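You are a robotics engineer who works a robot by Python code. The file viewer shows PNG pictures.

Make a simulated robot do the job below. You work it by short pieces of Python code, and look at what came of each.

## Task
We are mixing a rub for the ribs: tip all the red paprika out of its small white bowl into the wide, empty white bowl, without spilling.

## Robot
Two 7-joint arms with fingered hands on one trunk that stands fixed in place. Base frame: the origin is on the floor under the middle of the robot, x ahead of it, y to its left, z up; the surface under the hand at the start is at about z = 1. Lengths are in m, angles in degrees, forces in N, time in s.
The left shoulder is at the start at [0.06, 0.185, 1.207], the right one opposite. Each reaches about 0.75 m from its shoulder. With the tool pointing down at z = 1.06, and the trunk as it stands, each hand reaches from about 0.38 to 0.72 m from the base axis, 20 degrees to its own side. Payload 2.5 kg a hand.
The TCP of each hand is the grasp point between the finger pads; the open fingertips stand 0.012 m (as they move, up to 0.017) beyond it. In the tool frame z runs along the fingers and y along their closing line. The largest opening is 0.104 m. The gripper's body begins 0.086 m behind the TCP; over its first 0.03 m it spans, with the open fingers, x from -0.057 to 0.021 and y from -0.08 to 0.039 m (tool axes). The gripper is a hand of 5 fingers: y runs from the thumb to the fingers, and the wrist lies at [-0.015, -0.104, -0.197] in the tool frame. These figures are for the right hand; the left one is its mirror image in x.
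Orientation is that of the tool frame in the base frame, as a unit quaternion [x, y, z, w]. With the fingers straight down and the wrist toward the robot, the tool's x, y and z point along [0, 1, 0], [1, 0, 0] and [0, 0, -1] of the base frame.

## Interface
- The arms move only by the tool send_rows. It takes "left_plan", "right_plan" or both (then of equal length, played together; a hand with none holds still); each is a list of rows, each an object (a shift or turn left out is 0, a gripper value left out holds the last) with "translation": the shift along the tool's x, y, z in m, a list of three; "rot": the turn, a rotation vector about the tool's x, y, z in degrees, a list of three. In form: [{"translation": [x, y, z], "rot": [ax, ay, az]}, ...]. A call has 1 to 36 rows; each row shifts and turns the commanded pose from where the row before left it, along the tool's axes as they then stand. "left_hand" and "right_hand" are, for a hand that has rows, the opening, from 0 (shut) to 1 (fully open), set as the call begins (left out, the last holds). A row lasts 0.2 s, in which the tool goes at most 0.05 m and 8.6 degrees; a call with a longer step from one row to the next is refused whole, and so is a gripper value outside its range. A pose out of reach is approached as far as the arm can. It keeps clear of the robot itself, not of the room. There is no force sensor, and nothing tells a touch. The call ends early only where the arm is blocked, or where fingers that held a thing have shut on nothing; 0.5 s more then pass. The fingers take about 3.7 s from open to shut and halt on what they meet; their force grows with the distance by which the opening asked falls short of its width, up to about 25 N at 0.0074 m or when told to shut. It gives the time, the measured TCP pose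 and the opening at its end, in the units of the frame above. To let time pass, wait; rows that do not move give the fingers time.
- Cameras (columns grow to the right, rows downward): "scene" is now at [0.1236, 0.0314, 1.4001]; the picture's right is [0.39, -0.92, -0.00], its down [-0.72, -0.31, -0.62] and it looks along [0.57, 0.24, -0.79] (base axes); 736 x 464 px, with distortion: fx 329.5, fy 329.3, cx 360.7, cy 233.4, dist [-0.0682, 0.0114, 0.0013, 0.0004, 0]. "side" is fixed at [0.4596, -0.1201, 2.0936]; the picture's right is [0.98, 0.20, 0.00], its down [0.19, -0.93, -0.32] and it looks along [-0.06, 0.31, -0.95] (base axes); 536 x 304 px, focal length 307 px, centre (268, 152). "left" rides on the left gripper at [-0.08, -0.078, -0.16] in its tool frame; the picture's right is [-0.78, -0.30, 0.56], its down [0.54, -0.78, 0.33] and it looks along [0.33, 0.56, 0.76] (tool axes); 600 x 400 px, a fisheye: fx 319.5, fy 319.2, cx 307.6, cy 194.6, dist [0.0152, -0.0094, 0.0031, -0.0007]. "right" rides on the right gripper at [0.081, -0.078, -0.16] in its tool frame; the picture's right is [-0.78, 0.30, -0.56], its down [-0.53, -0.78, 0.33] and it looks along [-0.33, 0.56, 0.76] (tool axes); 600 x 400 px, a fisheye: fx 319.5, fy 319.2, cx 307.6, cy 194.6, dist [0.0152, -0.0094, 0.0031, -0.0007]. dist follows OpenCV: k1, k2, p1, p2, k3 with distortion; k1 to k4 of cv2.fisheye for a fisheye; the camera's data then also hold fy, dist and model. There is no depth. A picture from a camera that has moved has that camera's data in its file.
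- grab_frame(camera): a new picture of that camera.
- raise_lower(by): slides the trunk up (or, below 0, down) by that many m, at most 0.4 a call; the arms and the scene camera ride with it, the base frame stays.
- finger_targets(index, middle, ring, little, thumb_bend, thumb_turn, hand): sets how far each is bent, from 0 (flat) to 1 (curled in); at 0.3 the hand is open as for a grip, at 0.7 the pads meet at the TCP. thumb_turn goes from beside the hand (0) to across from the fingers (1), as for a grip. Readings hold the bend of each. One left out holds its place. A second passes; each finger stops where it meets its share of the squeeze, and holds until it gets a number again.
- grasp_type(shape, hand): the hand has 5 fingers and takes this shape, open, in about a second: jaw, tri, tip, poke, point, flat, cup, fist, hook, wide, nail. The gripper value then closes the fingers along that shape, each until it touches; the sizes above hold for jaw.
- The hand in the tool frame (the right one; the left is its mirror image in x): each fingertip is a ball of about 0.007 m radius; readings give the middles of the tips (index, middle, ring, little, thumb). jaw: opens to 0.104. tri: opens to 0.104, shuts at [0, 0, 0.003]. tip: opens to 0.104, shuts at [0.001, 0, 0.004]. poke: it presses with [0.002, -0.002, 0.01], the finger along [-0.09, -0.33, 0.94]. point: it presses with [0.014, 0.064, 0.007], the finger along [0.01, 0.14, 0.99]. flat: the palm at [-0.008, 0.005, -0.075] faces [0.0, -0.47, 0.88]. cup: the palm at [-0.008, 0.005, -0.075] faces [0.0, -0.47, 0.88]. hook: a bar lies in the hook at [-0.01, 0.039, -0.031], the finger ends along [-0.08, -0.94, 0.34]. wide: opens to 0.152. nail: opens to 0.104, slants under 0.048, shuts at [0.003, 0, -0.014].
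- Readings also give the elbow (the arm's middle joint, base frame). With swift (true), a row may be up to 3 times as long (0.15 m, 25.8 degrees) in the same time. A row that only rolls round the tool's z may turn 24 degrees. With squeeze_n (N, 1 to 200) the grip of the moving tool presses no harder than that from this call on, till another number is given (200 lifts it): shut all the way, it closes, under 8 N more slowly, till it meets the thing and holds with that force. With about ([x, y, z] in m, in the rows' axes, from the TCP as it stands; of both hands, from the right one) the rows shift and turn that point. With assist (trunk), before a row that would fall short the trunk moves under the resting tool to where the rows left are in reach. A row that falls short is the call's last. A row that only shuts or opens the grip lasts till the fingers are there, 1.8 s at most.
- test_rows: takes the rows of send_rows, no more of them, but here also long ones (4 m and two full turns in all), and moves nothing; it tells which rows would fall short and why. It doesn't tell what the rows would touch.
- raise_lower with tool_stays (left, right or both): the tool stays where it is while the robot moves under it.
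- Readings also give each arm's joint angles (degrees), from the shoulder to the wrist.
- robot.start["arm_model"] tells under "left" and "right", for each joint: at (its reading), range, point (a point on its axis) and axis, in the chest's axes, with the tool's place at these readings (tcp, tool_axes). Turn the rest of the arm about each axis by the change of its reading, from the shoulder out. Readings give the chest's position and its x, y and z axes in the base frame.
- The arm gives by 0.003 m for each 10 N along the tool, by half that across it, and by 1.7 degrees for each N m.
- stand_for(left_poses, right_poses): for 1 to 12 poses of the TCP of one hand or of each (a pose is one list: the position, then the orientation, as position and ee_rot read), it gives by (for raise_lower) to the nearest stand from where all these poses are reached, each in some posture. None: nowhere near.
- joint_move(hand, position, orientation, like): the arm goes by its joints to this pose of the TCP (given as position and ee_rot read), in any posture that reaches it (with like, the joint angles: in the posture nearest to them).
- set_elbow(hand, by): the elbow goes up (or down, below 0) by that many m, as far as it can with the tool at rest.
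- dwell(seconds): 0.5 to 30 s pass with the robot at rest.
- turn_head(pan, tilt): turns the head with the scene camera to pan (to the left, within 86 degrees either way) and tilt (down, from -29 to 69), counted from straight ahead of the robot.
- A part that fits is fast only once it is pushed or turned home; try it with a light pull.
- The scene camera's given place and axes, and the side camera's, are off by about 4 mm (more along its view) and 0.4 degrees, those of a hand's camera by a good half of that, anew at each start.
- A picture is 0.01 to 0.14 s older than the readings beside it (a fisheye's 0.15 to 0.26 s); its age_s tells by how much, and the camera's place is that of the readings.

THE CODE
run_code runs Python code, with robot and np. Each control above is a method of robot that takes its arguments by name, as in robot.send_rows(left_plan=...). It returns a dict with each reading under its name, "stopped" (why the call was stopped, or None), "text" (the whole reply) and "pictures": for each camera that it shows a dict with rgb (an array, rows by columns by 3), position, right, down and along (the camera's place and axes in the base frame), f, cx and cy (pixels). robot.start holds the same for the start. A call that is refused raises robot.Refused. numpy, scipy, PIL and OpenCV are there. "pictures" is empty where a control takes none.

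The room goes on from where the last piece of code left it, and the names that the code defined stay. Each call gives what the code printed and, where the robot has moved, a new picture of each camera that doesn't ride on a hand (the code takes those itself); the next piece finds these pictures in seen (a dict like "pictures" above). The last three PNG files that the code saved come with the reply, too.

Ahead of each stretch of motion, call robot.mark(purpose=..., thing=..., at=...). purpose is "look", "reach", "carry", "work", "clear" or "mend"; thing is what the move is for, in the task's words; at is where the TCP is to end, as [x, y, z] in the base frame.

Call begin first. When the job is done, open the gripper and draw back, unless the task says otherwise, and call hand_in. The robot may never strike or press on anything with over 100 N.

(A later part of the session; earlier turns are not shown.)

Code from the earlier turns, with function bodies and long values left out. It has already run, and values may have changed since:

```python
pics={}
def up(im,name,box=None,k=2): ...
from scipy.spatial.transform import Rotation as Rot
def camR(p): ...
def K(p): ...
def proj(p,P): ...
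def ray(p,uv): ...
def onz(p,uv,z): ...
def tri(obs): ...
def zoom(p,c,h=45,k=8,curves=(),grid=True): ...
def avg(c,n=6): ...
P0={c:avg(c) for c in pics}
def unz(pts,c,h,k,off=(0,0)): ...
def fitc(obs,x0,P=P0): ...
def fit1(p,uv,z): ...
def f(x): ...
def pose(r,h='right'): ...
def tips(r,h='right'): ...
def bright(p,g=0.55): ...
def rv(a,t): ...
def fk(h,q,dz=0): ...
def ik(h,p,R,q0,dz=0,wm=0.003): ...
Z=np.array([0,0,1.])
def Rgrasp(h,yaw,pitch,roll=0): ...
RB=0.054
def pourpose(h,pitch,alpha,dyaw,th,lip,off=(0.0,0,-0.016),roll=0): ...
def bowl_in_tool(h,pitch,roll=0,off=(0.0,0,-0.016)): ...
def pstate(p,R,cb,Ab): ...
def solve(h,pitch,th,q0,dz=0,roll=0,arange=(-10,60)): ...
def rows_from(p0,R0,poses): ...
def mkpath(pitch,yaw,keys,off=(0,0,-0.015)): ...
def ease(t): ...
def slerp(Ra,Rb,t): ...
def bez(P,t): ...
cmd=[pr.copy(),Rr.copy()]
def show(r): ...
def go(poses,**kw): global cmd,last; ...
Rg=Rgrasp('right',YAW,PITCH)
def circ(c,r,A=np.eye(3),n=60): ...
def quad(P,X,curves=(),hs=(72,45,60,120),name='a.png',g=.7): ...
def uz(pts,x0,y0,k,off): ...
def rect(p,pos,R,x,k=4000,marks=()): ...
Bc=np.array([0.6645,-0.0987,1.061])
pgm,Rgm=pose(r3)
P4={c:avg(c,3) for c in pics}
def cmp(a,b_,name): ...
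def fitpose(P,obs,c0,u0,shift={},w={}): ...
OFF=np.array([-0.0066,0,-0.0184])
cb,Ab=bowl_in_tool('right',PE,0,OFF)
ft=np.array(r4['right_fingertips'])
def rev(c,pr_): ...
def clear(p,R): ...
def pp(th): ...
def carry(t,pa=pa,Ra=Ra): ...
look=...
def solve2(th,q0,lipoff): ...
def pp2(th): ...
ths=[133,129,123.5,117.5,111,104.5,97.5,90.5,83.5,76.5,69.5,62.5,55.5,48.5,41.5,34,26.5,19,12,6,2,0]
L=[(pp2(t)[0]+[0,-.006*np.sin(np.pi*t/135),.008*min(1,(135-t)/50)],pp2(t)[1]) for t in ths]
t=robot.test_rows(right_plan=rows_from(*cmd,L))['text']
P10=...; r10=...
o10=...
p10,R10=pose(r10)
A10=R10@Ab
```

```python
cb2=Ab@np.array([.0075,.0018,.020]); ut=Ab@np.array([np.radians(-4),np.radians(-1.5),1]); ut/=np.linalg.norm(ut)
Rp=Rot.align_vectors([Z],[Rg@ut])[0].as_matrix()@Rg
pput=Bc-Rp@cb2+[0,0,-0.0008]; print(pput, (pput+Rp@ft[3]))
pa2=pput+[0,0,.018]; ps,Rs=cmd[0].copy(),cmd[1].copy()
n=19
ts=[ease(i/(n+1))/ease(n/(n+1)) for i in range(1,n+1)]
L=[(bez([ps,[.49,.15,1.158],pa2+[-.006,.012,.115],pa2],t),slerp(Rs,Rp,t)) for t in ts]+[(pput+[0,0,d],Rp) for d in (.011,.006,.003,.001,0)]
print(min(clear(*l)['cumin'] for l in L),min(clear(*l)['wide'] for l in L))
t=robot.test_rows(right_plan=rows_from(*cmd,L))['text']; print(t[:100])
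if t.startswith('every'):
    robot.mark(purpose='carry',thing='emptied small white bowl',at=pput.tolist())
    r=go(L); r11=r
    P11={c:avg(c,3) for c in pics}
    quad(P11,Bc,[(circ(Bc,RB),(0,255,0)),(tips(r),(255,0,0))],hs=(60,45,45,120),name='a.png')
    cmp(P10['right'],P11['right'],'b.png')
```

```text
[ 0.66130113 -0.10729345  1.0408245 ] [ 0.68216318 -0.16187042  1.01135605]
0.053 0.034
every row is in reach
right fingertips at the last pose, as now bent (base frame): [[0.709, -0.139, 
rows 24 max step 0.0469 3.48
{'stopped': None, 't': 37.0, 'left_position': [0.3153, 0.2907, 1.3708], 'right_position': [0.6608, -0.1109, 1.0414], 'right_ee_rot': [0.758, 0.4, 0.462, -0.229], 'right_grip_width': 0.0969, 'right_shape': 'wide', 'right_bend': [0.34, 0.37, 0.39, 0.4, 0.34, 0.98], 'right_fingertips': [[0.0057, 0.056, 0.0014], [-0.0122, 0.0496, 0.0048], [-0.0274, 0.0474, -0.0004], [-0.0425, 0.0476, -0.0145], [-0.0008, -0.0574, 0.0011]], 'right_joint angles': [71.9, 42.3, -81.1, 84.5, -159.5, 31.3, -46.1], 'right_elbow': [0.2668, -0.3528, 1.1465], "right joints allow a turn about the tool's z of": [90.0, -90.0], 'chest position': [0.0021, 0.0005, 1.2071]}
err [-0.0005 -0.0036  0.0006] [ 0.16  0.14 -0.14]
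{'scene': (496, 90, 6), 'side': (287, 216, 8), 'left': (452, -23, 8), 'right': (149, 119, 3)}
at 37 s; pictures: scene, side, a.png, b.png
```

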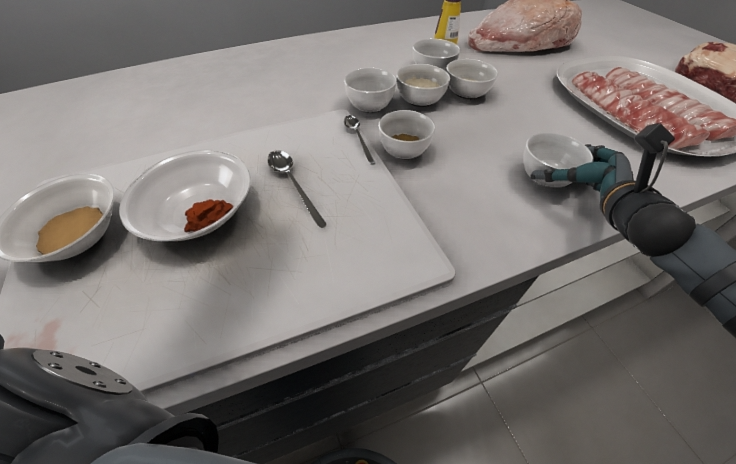

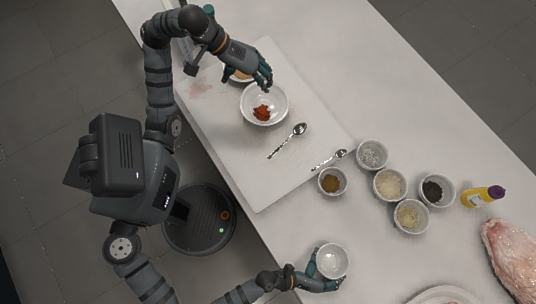

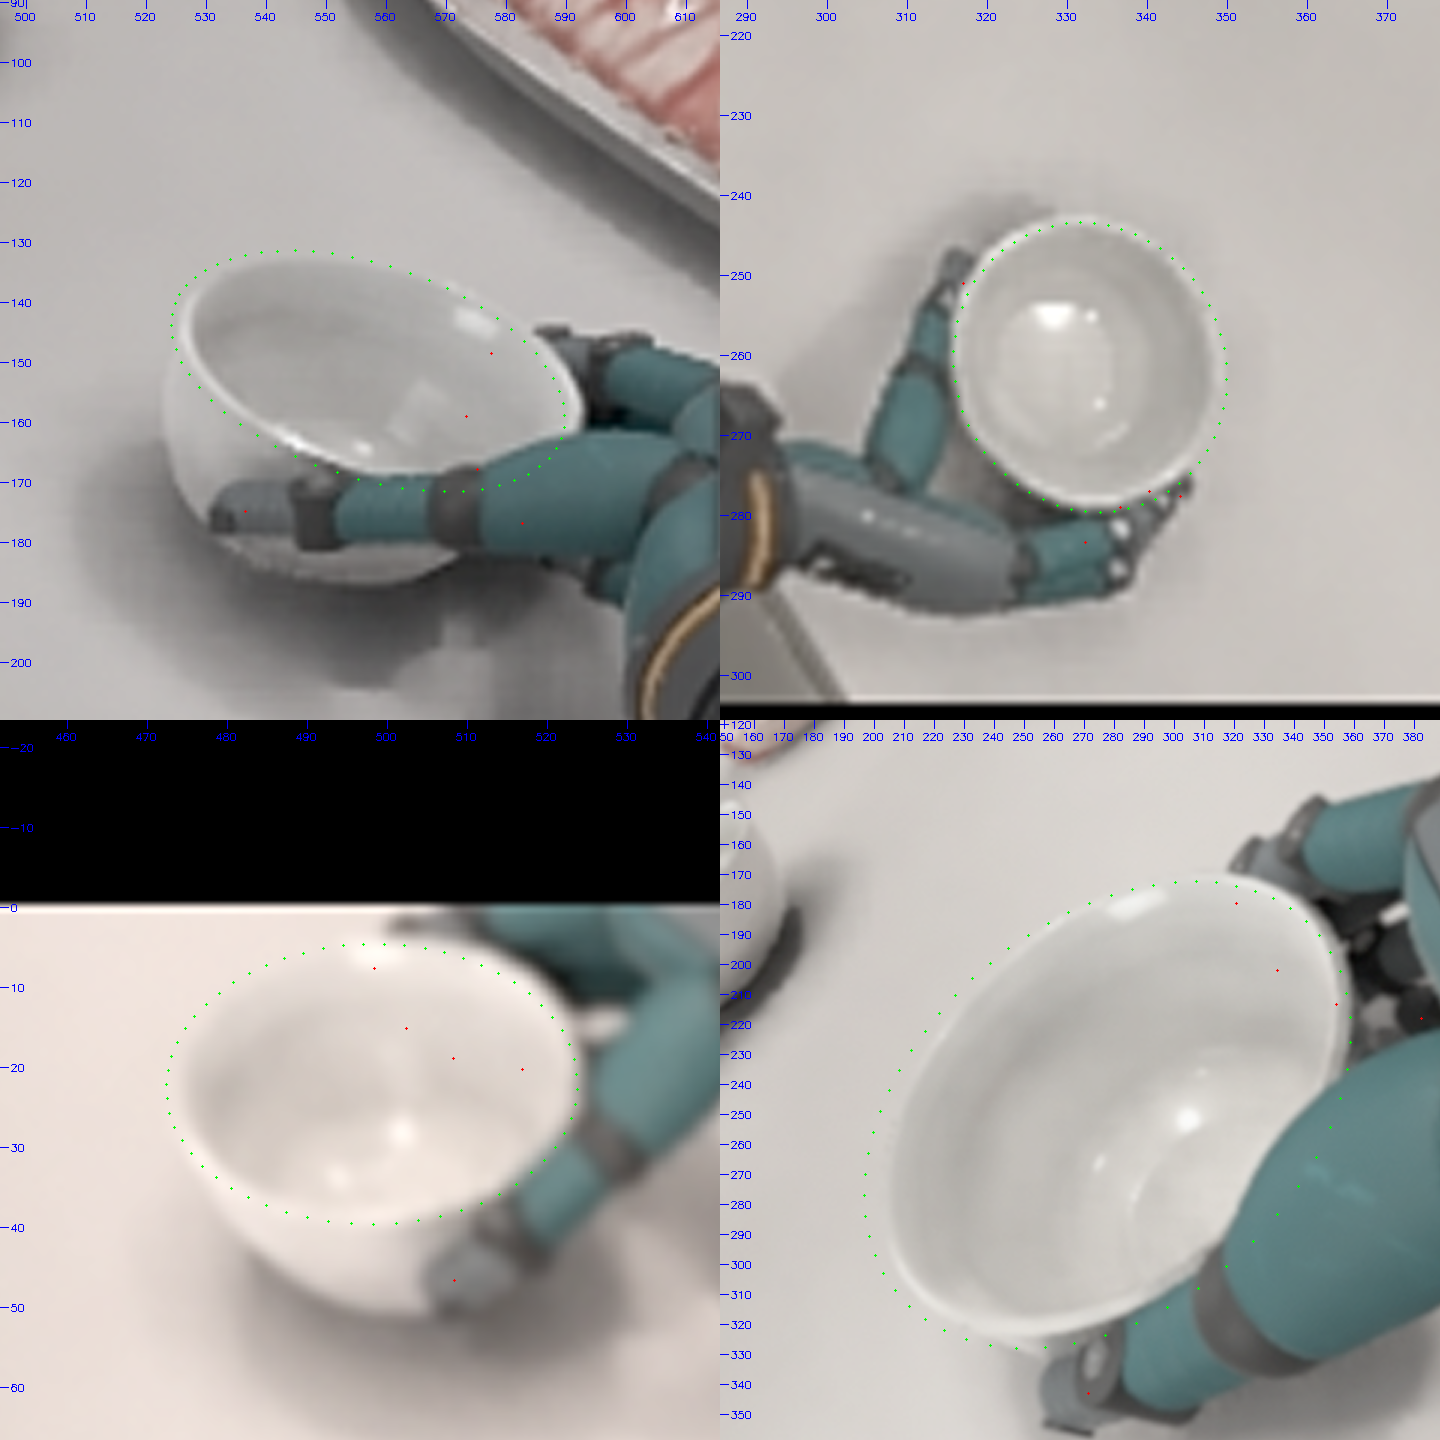

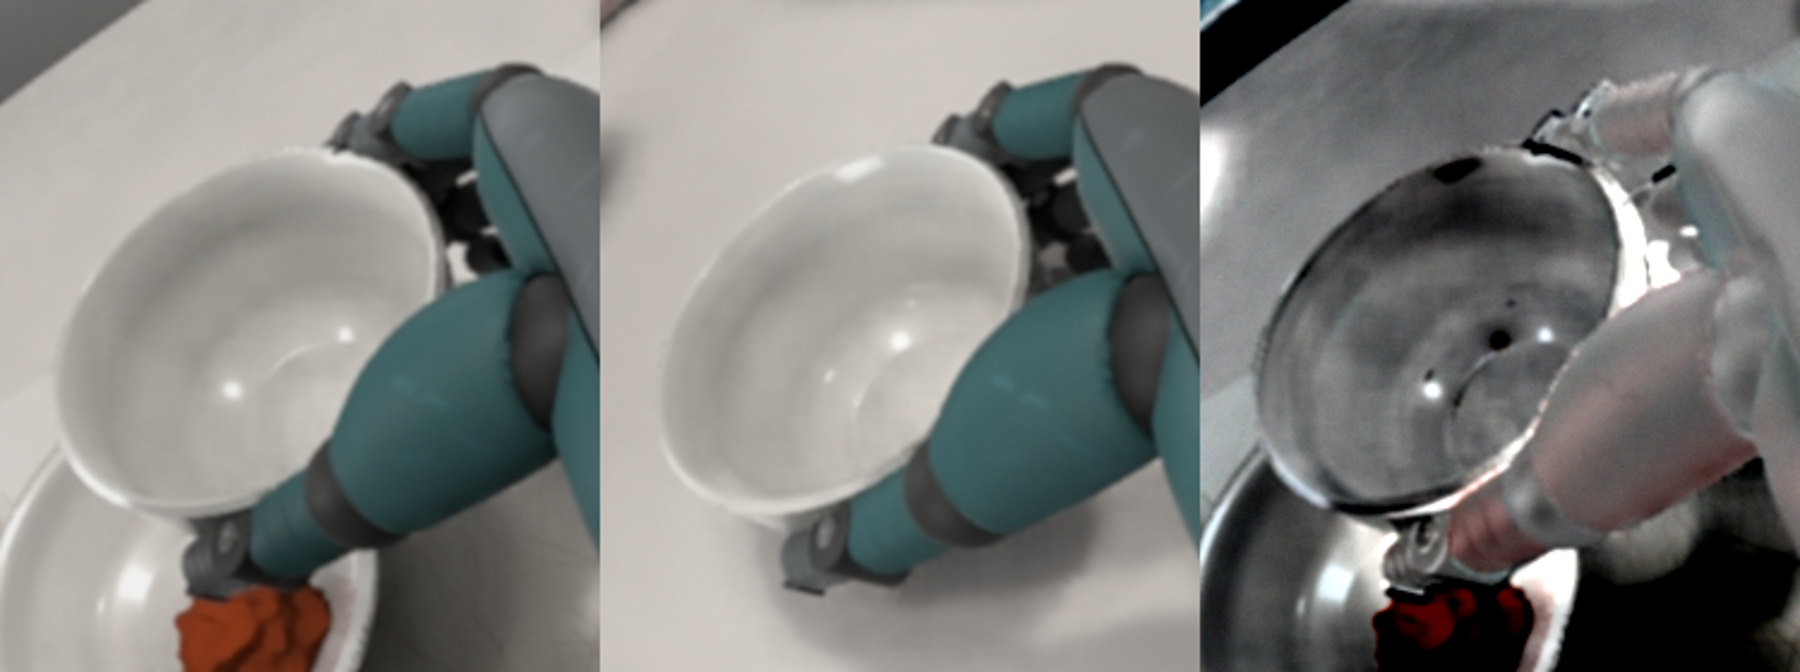

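```python
ps=cmd[0].copy(); pend=ps-0.13*Rp[:,2]+[0,0,.09]
robot.mark(purpose='clear',thing='emptied small white bowl',at=pend.tolist())
r=go([(ps,Rp)],right_hand=1.0)
if r['right_grip_width']>0.125:
    n=9
    r=go([(bez([ps,ps-0.08*Rp[:,2],pend],ease(i/n)),Rp) for i in range(1,n+1)])
P12={c:avg(c,4) for c in pics}
quad(P12,Bc,[(circ(Bc,RB),(0,255,0))],hs=(60,45,45,120),name='a.png')
up(np.vstack([P0['left']['rgb'],P12['left']['rgb']]),'b.png',k=2)
d=np.clip(128+3*(P12['side']['rgb'].astype(int)-P0['side']['rgb']),0,255).astype(np.uint8)
up(np.vstack([P12['side']['rgb'],d]),'c.png',k=2.6)
```

```text
rows 1 max step 0.0 0.0
{'stopped': None, 't': 39.1, 'left_position': [0.3155, 0.291, 1.3708], 'right_position': [0.6606, -0.1084, 1.0399], 'right_ee_rot': [0.758, 0.401, 0.462, -0.227], 'right_grip_width': 0.152, 'right_shape': 'wide', 'right_bend': [0.14, 0.16, 0.13, 0.01, 0.0, 1.0], 'right_fingertips': [[0.006, 0.0822, -0.0153], [-0.0107, 0.0826, -0.0133], [-0.0277, 0.0847, -0.0166], [-0.0454, 0.0763, -0.0364], [0.0001, -0.083, -0.0157]], 'right_joint angles': [71.8, 42.1, -81.1, 84.5, -159.7, 31.5, -46.0], 'right_elbow': [0.2648, -0.3519, 1.1455], "right joints allow a turn about the tool's z of": [90.0, -90.0], 'chest position': [0.0026, 0.0008, 1.2071]}
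err [-0.0007 -0.0011 -0.0009] [-0.06  0.03 -0.16]
rows 9 max step 0.0324 0.0
{'stopped': None, 't': 42.1, 'left_position': [0.3154, 0.2903, 1.3709], 'right_position': [0.5917, -0.2017, 1.1918], 'right_ee_rot': [0.758, 0.401, 0.462, -0.228], 'right_grip_width': 0.152, 'right_shape': 'wide', 'right_bend': [0.14, 0.16, 0.13, 0.01, 0.0, 1.0], 'right_fingertips': [[0.006, 0.0822, -0.0153], [-0.0107, 0.0826, -0.0133], [-0.0277, 0.0847, -0.0166], [-0.0454, 0.0763, -0.0364], [0.0001, -0.083, -0.0157]], 'right_joint angles': [96.0, 66.3, -84.3, 102.8, -120.9, 38.6, -70.8], 'right_elbow': [0.1854, -0.4239, 1.2226], "right joints allow a turn about the tool's z of": [110.0, -120.0], 'chest position': [0.0025, 0.0007, 1.2063]}
err [-0.0025 -0.0013 -0.    ] [ 0.02  0.07 -0.11]
{'scene': (496, 89, 6), 'side': (287, 216, 8), 'left': (452, -23, 8), 'right': (137, 188, 3)}
at 42 s; pictures: scene, side, a.png, b.png, c.png
```

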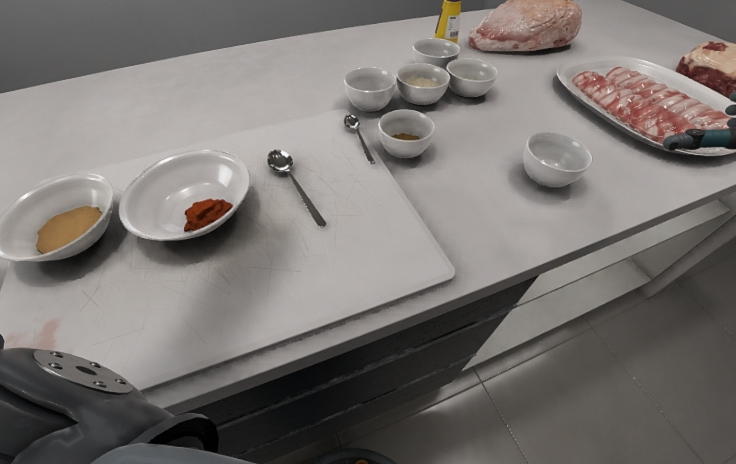

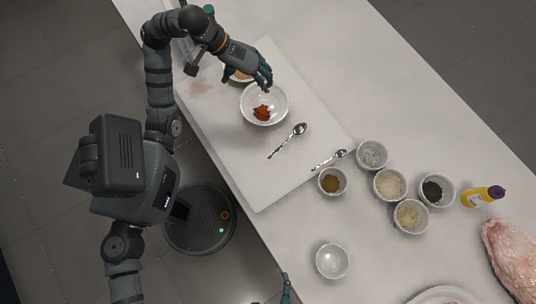

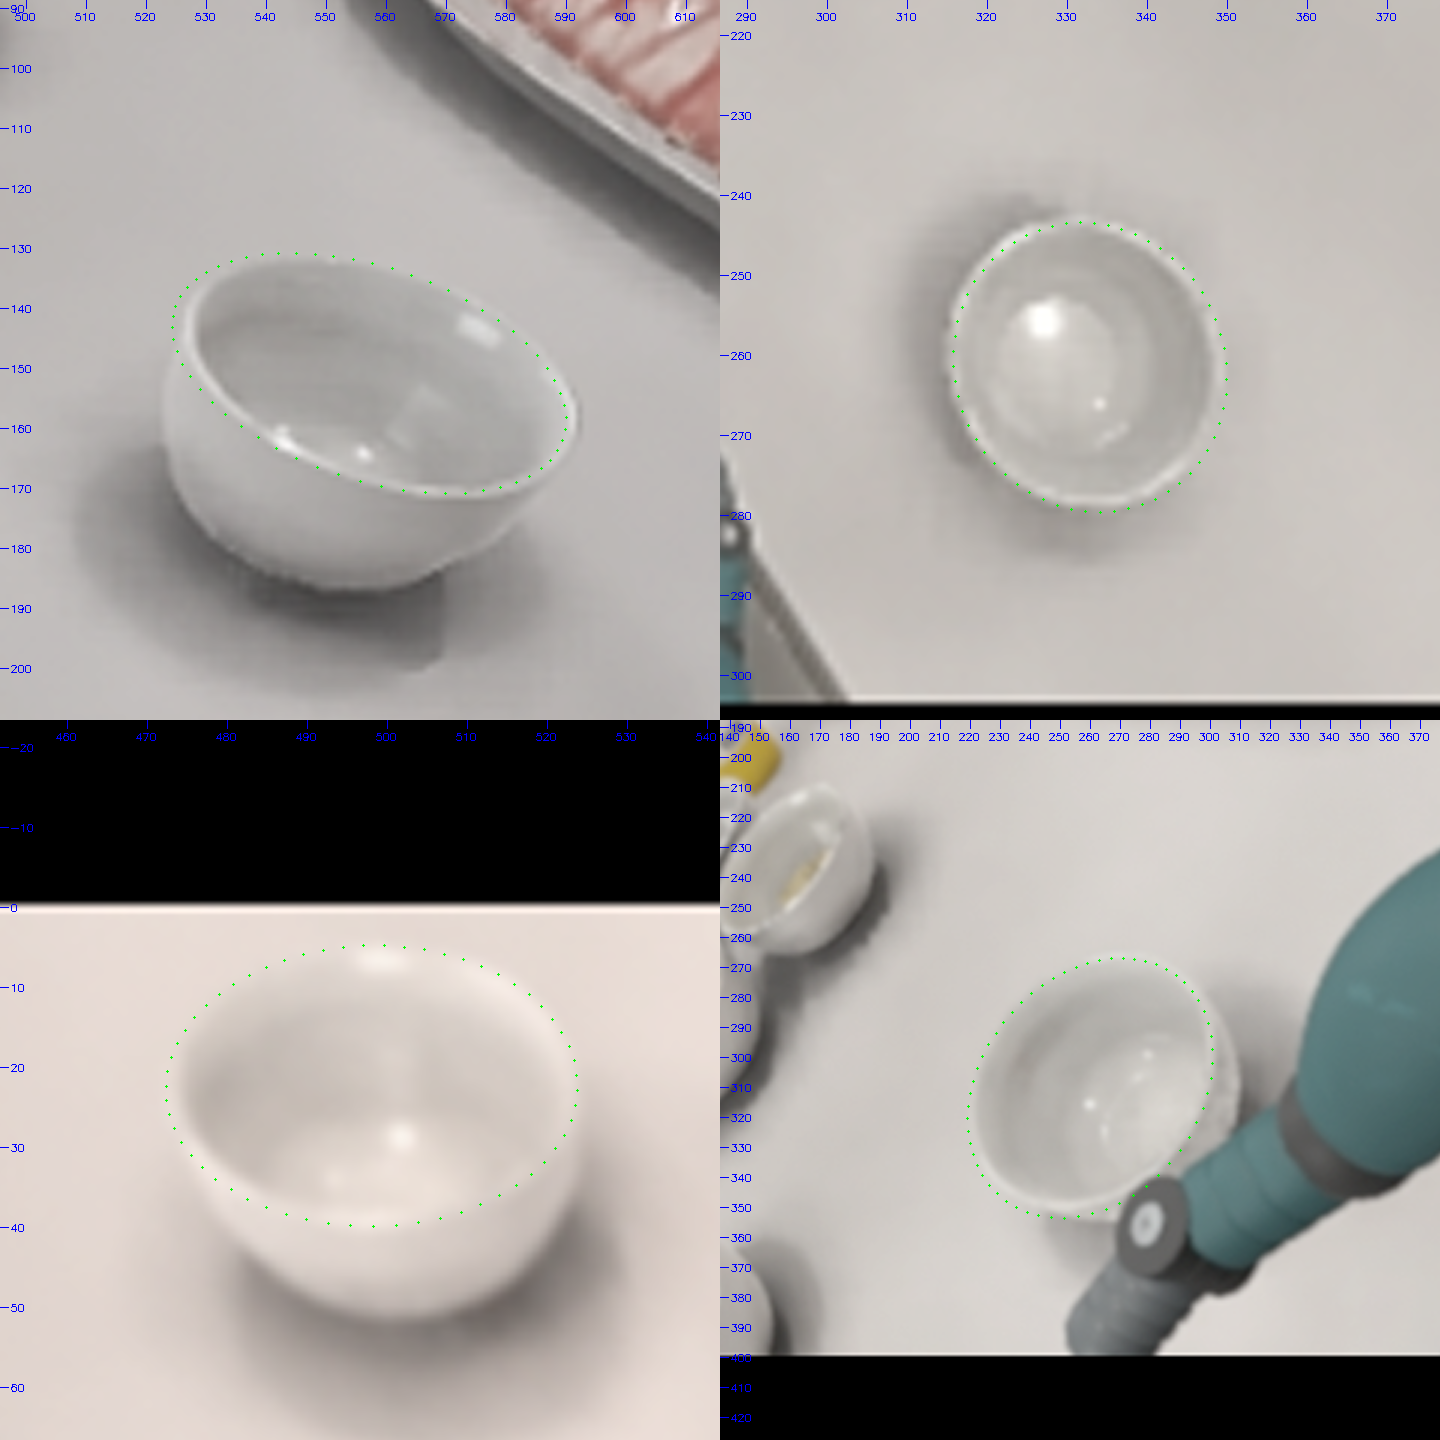

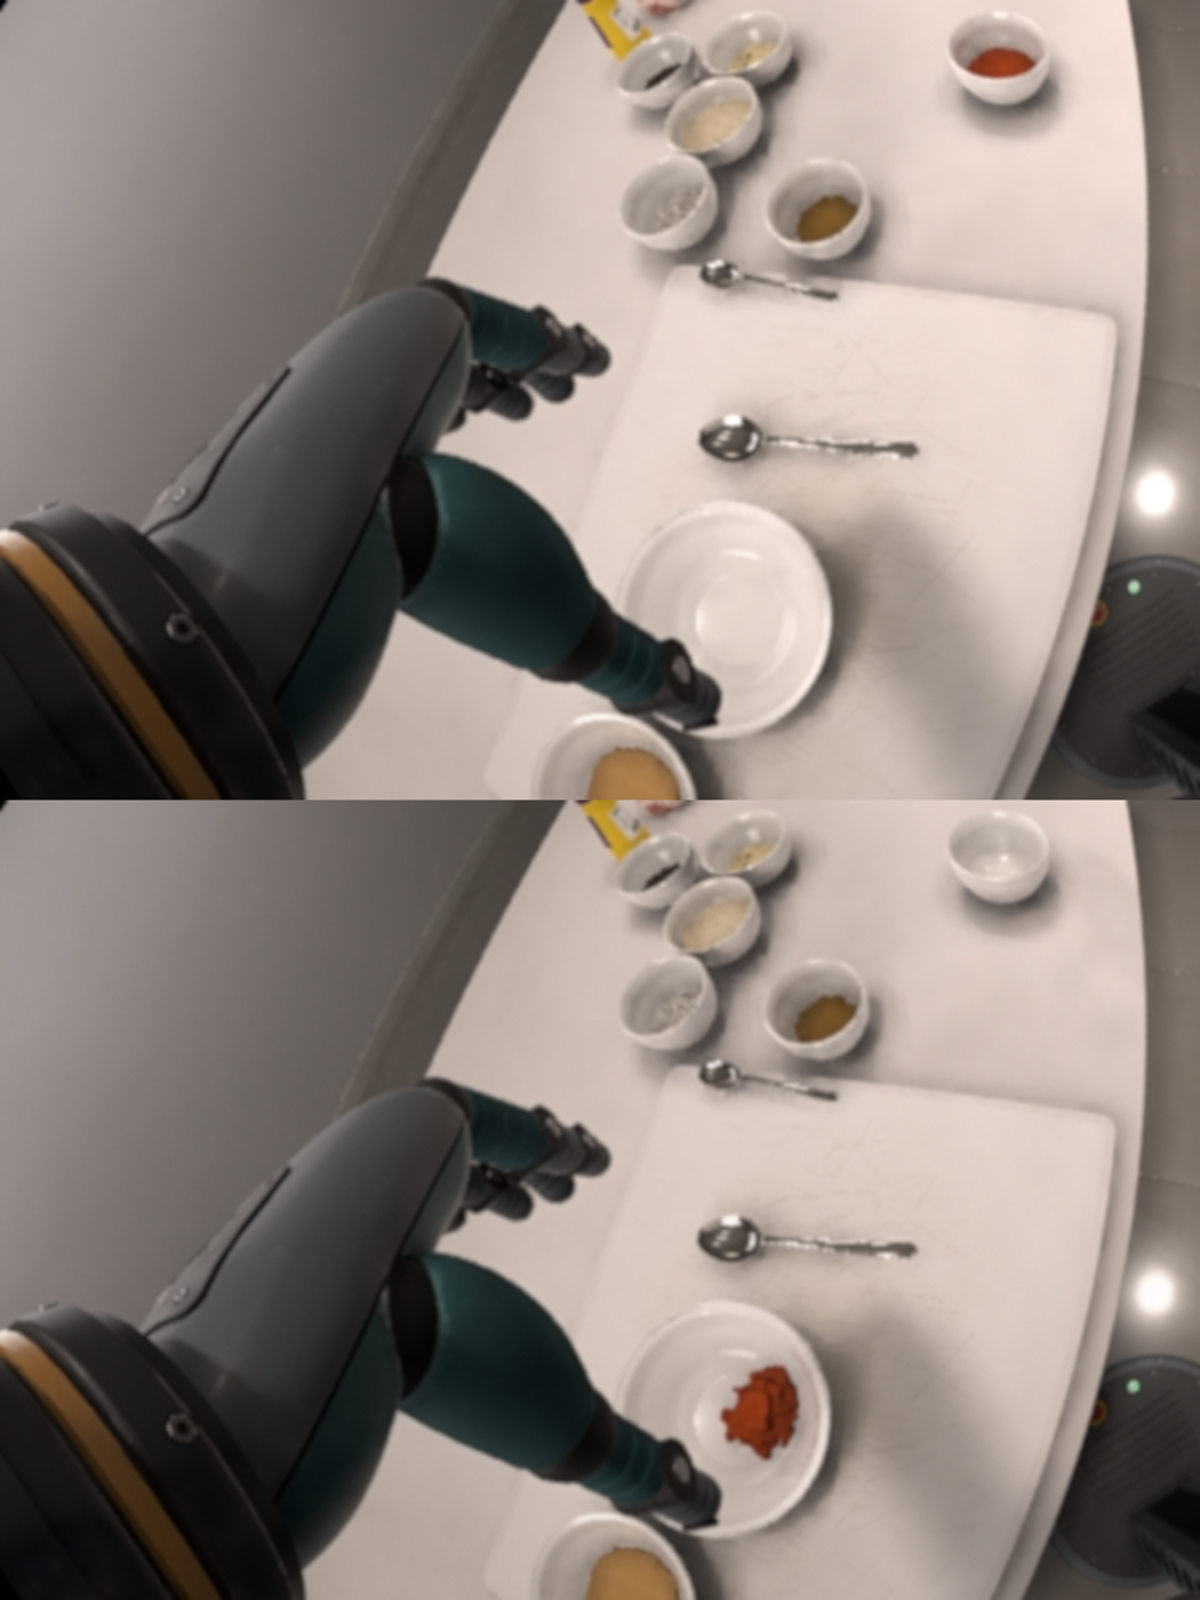

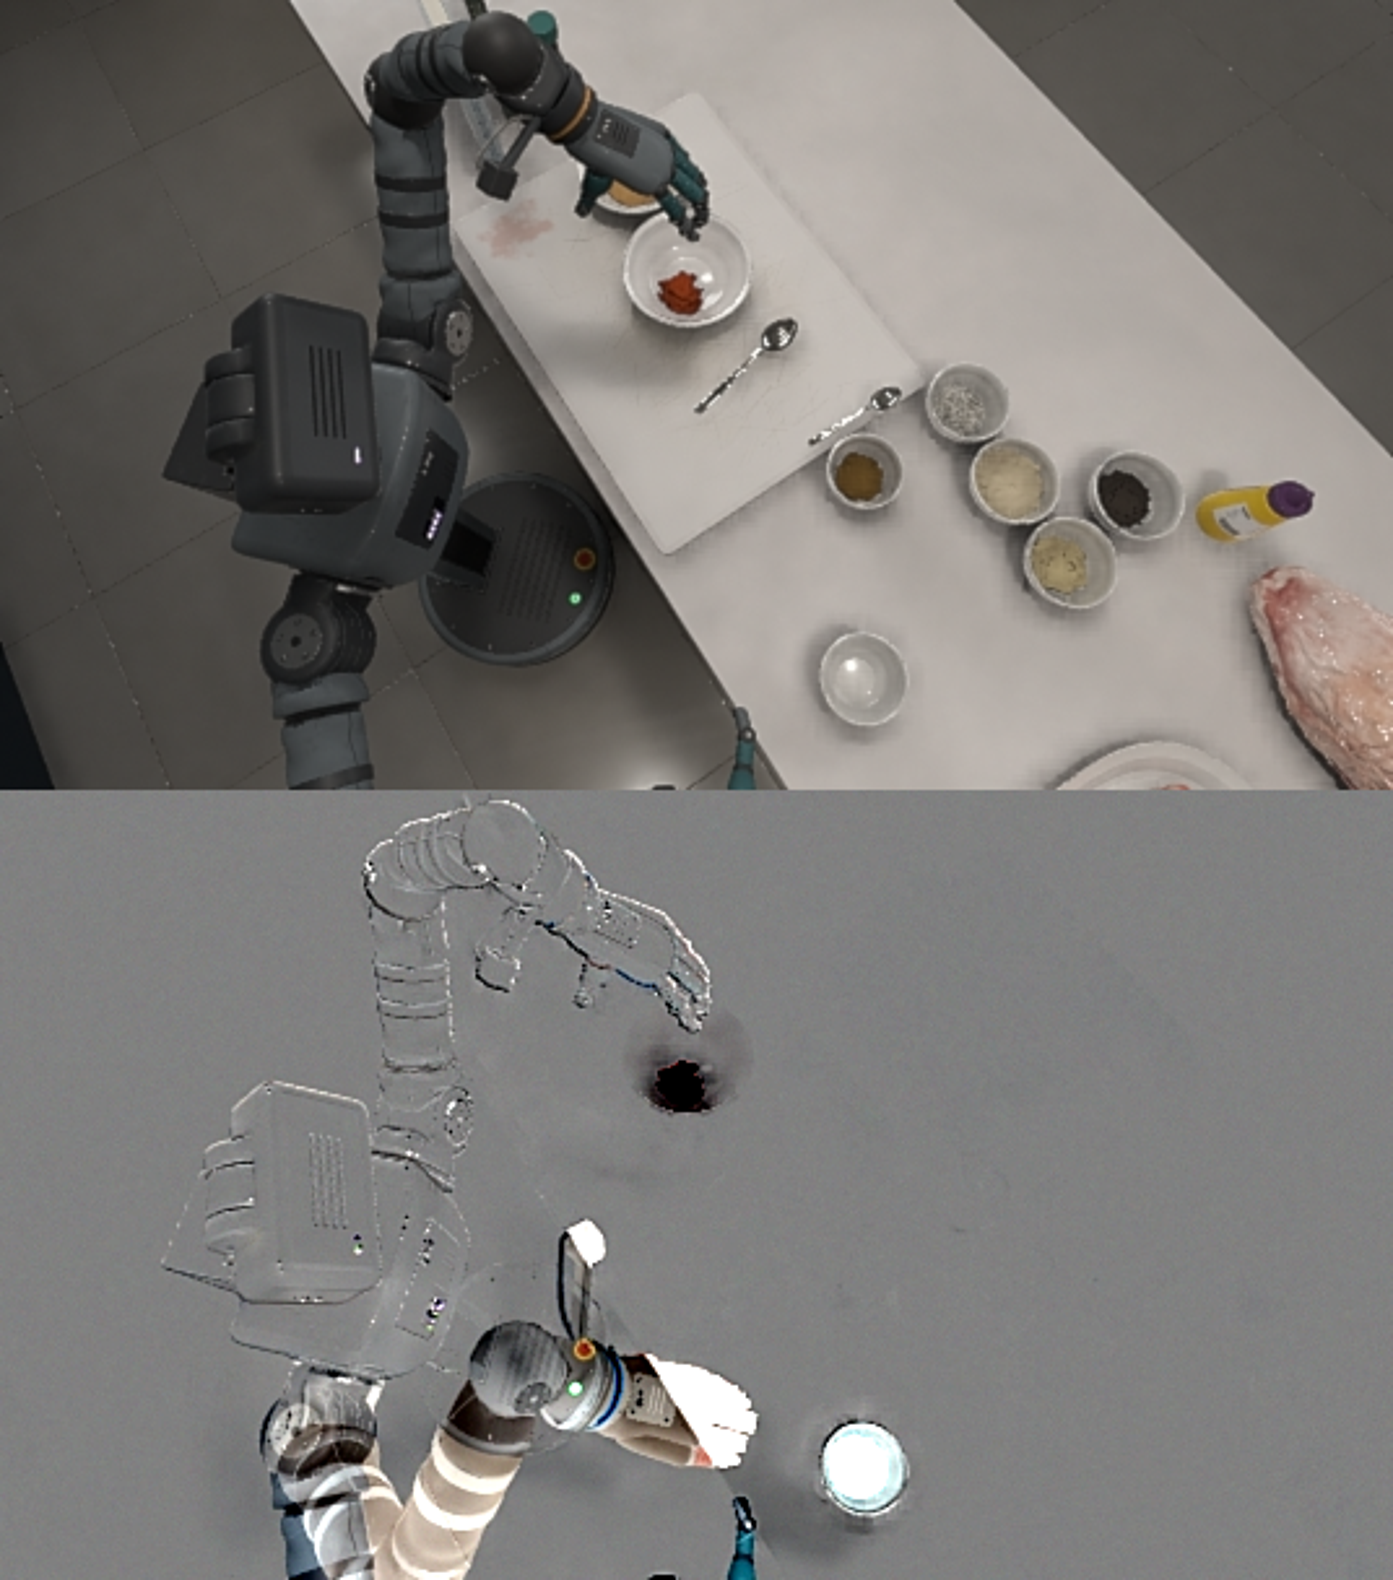

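Request:
hand_in()

```text
Handed in.
```

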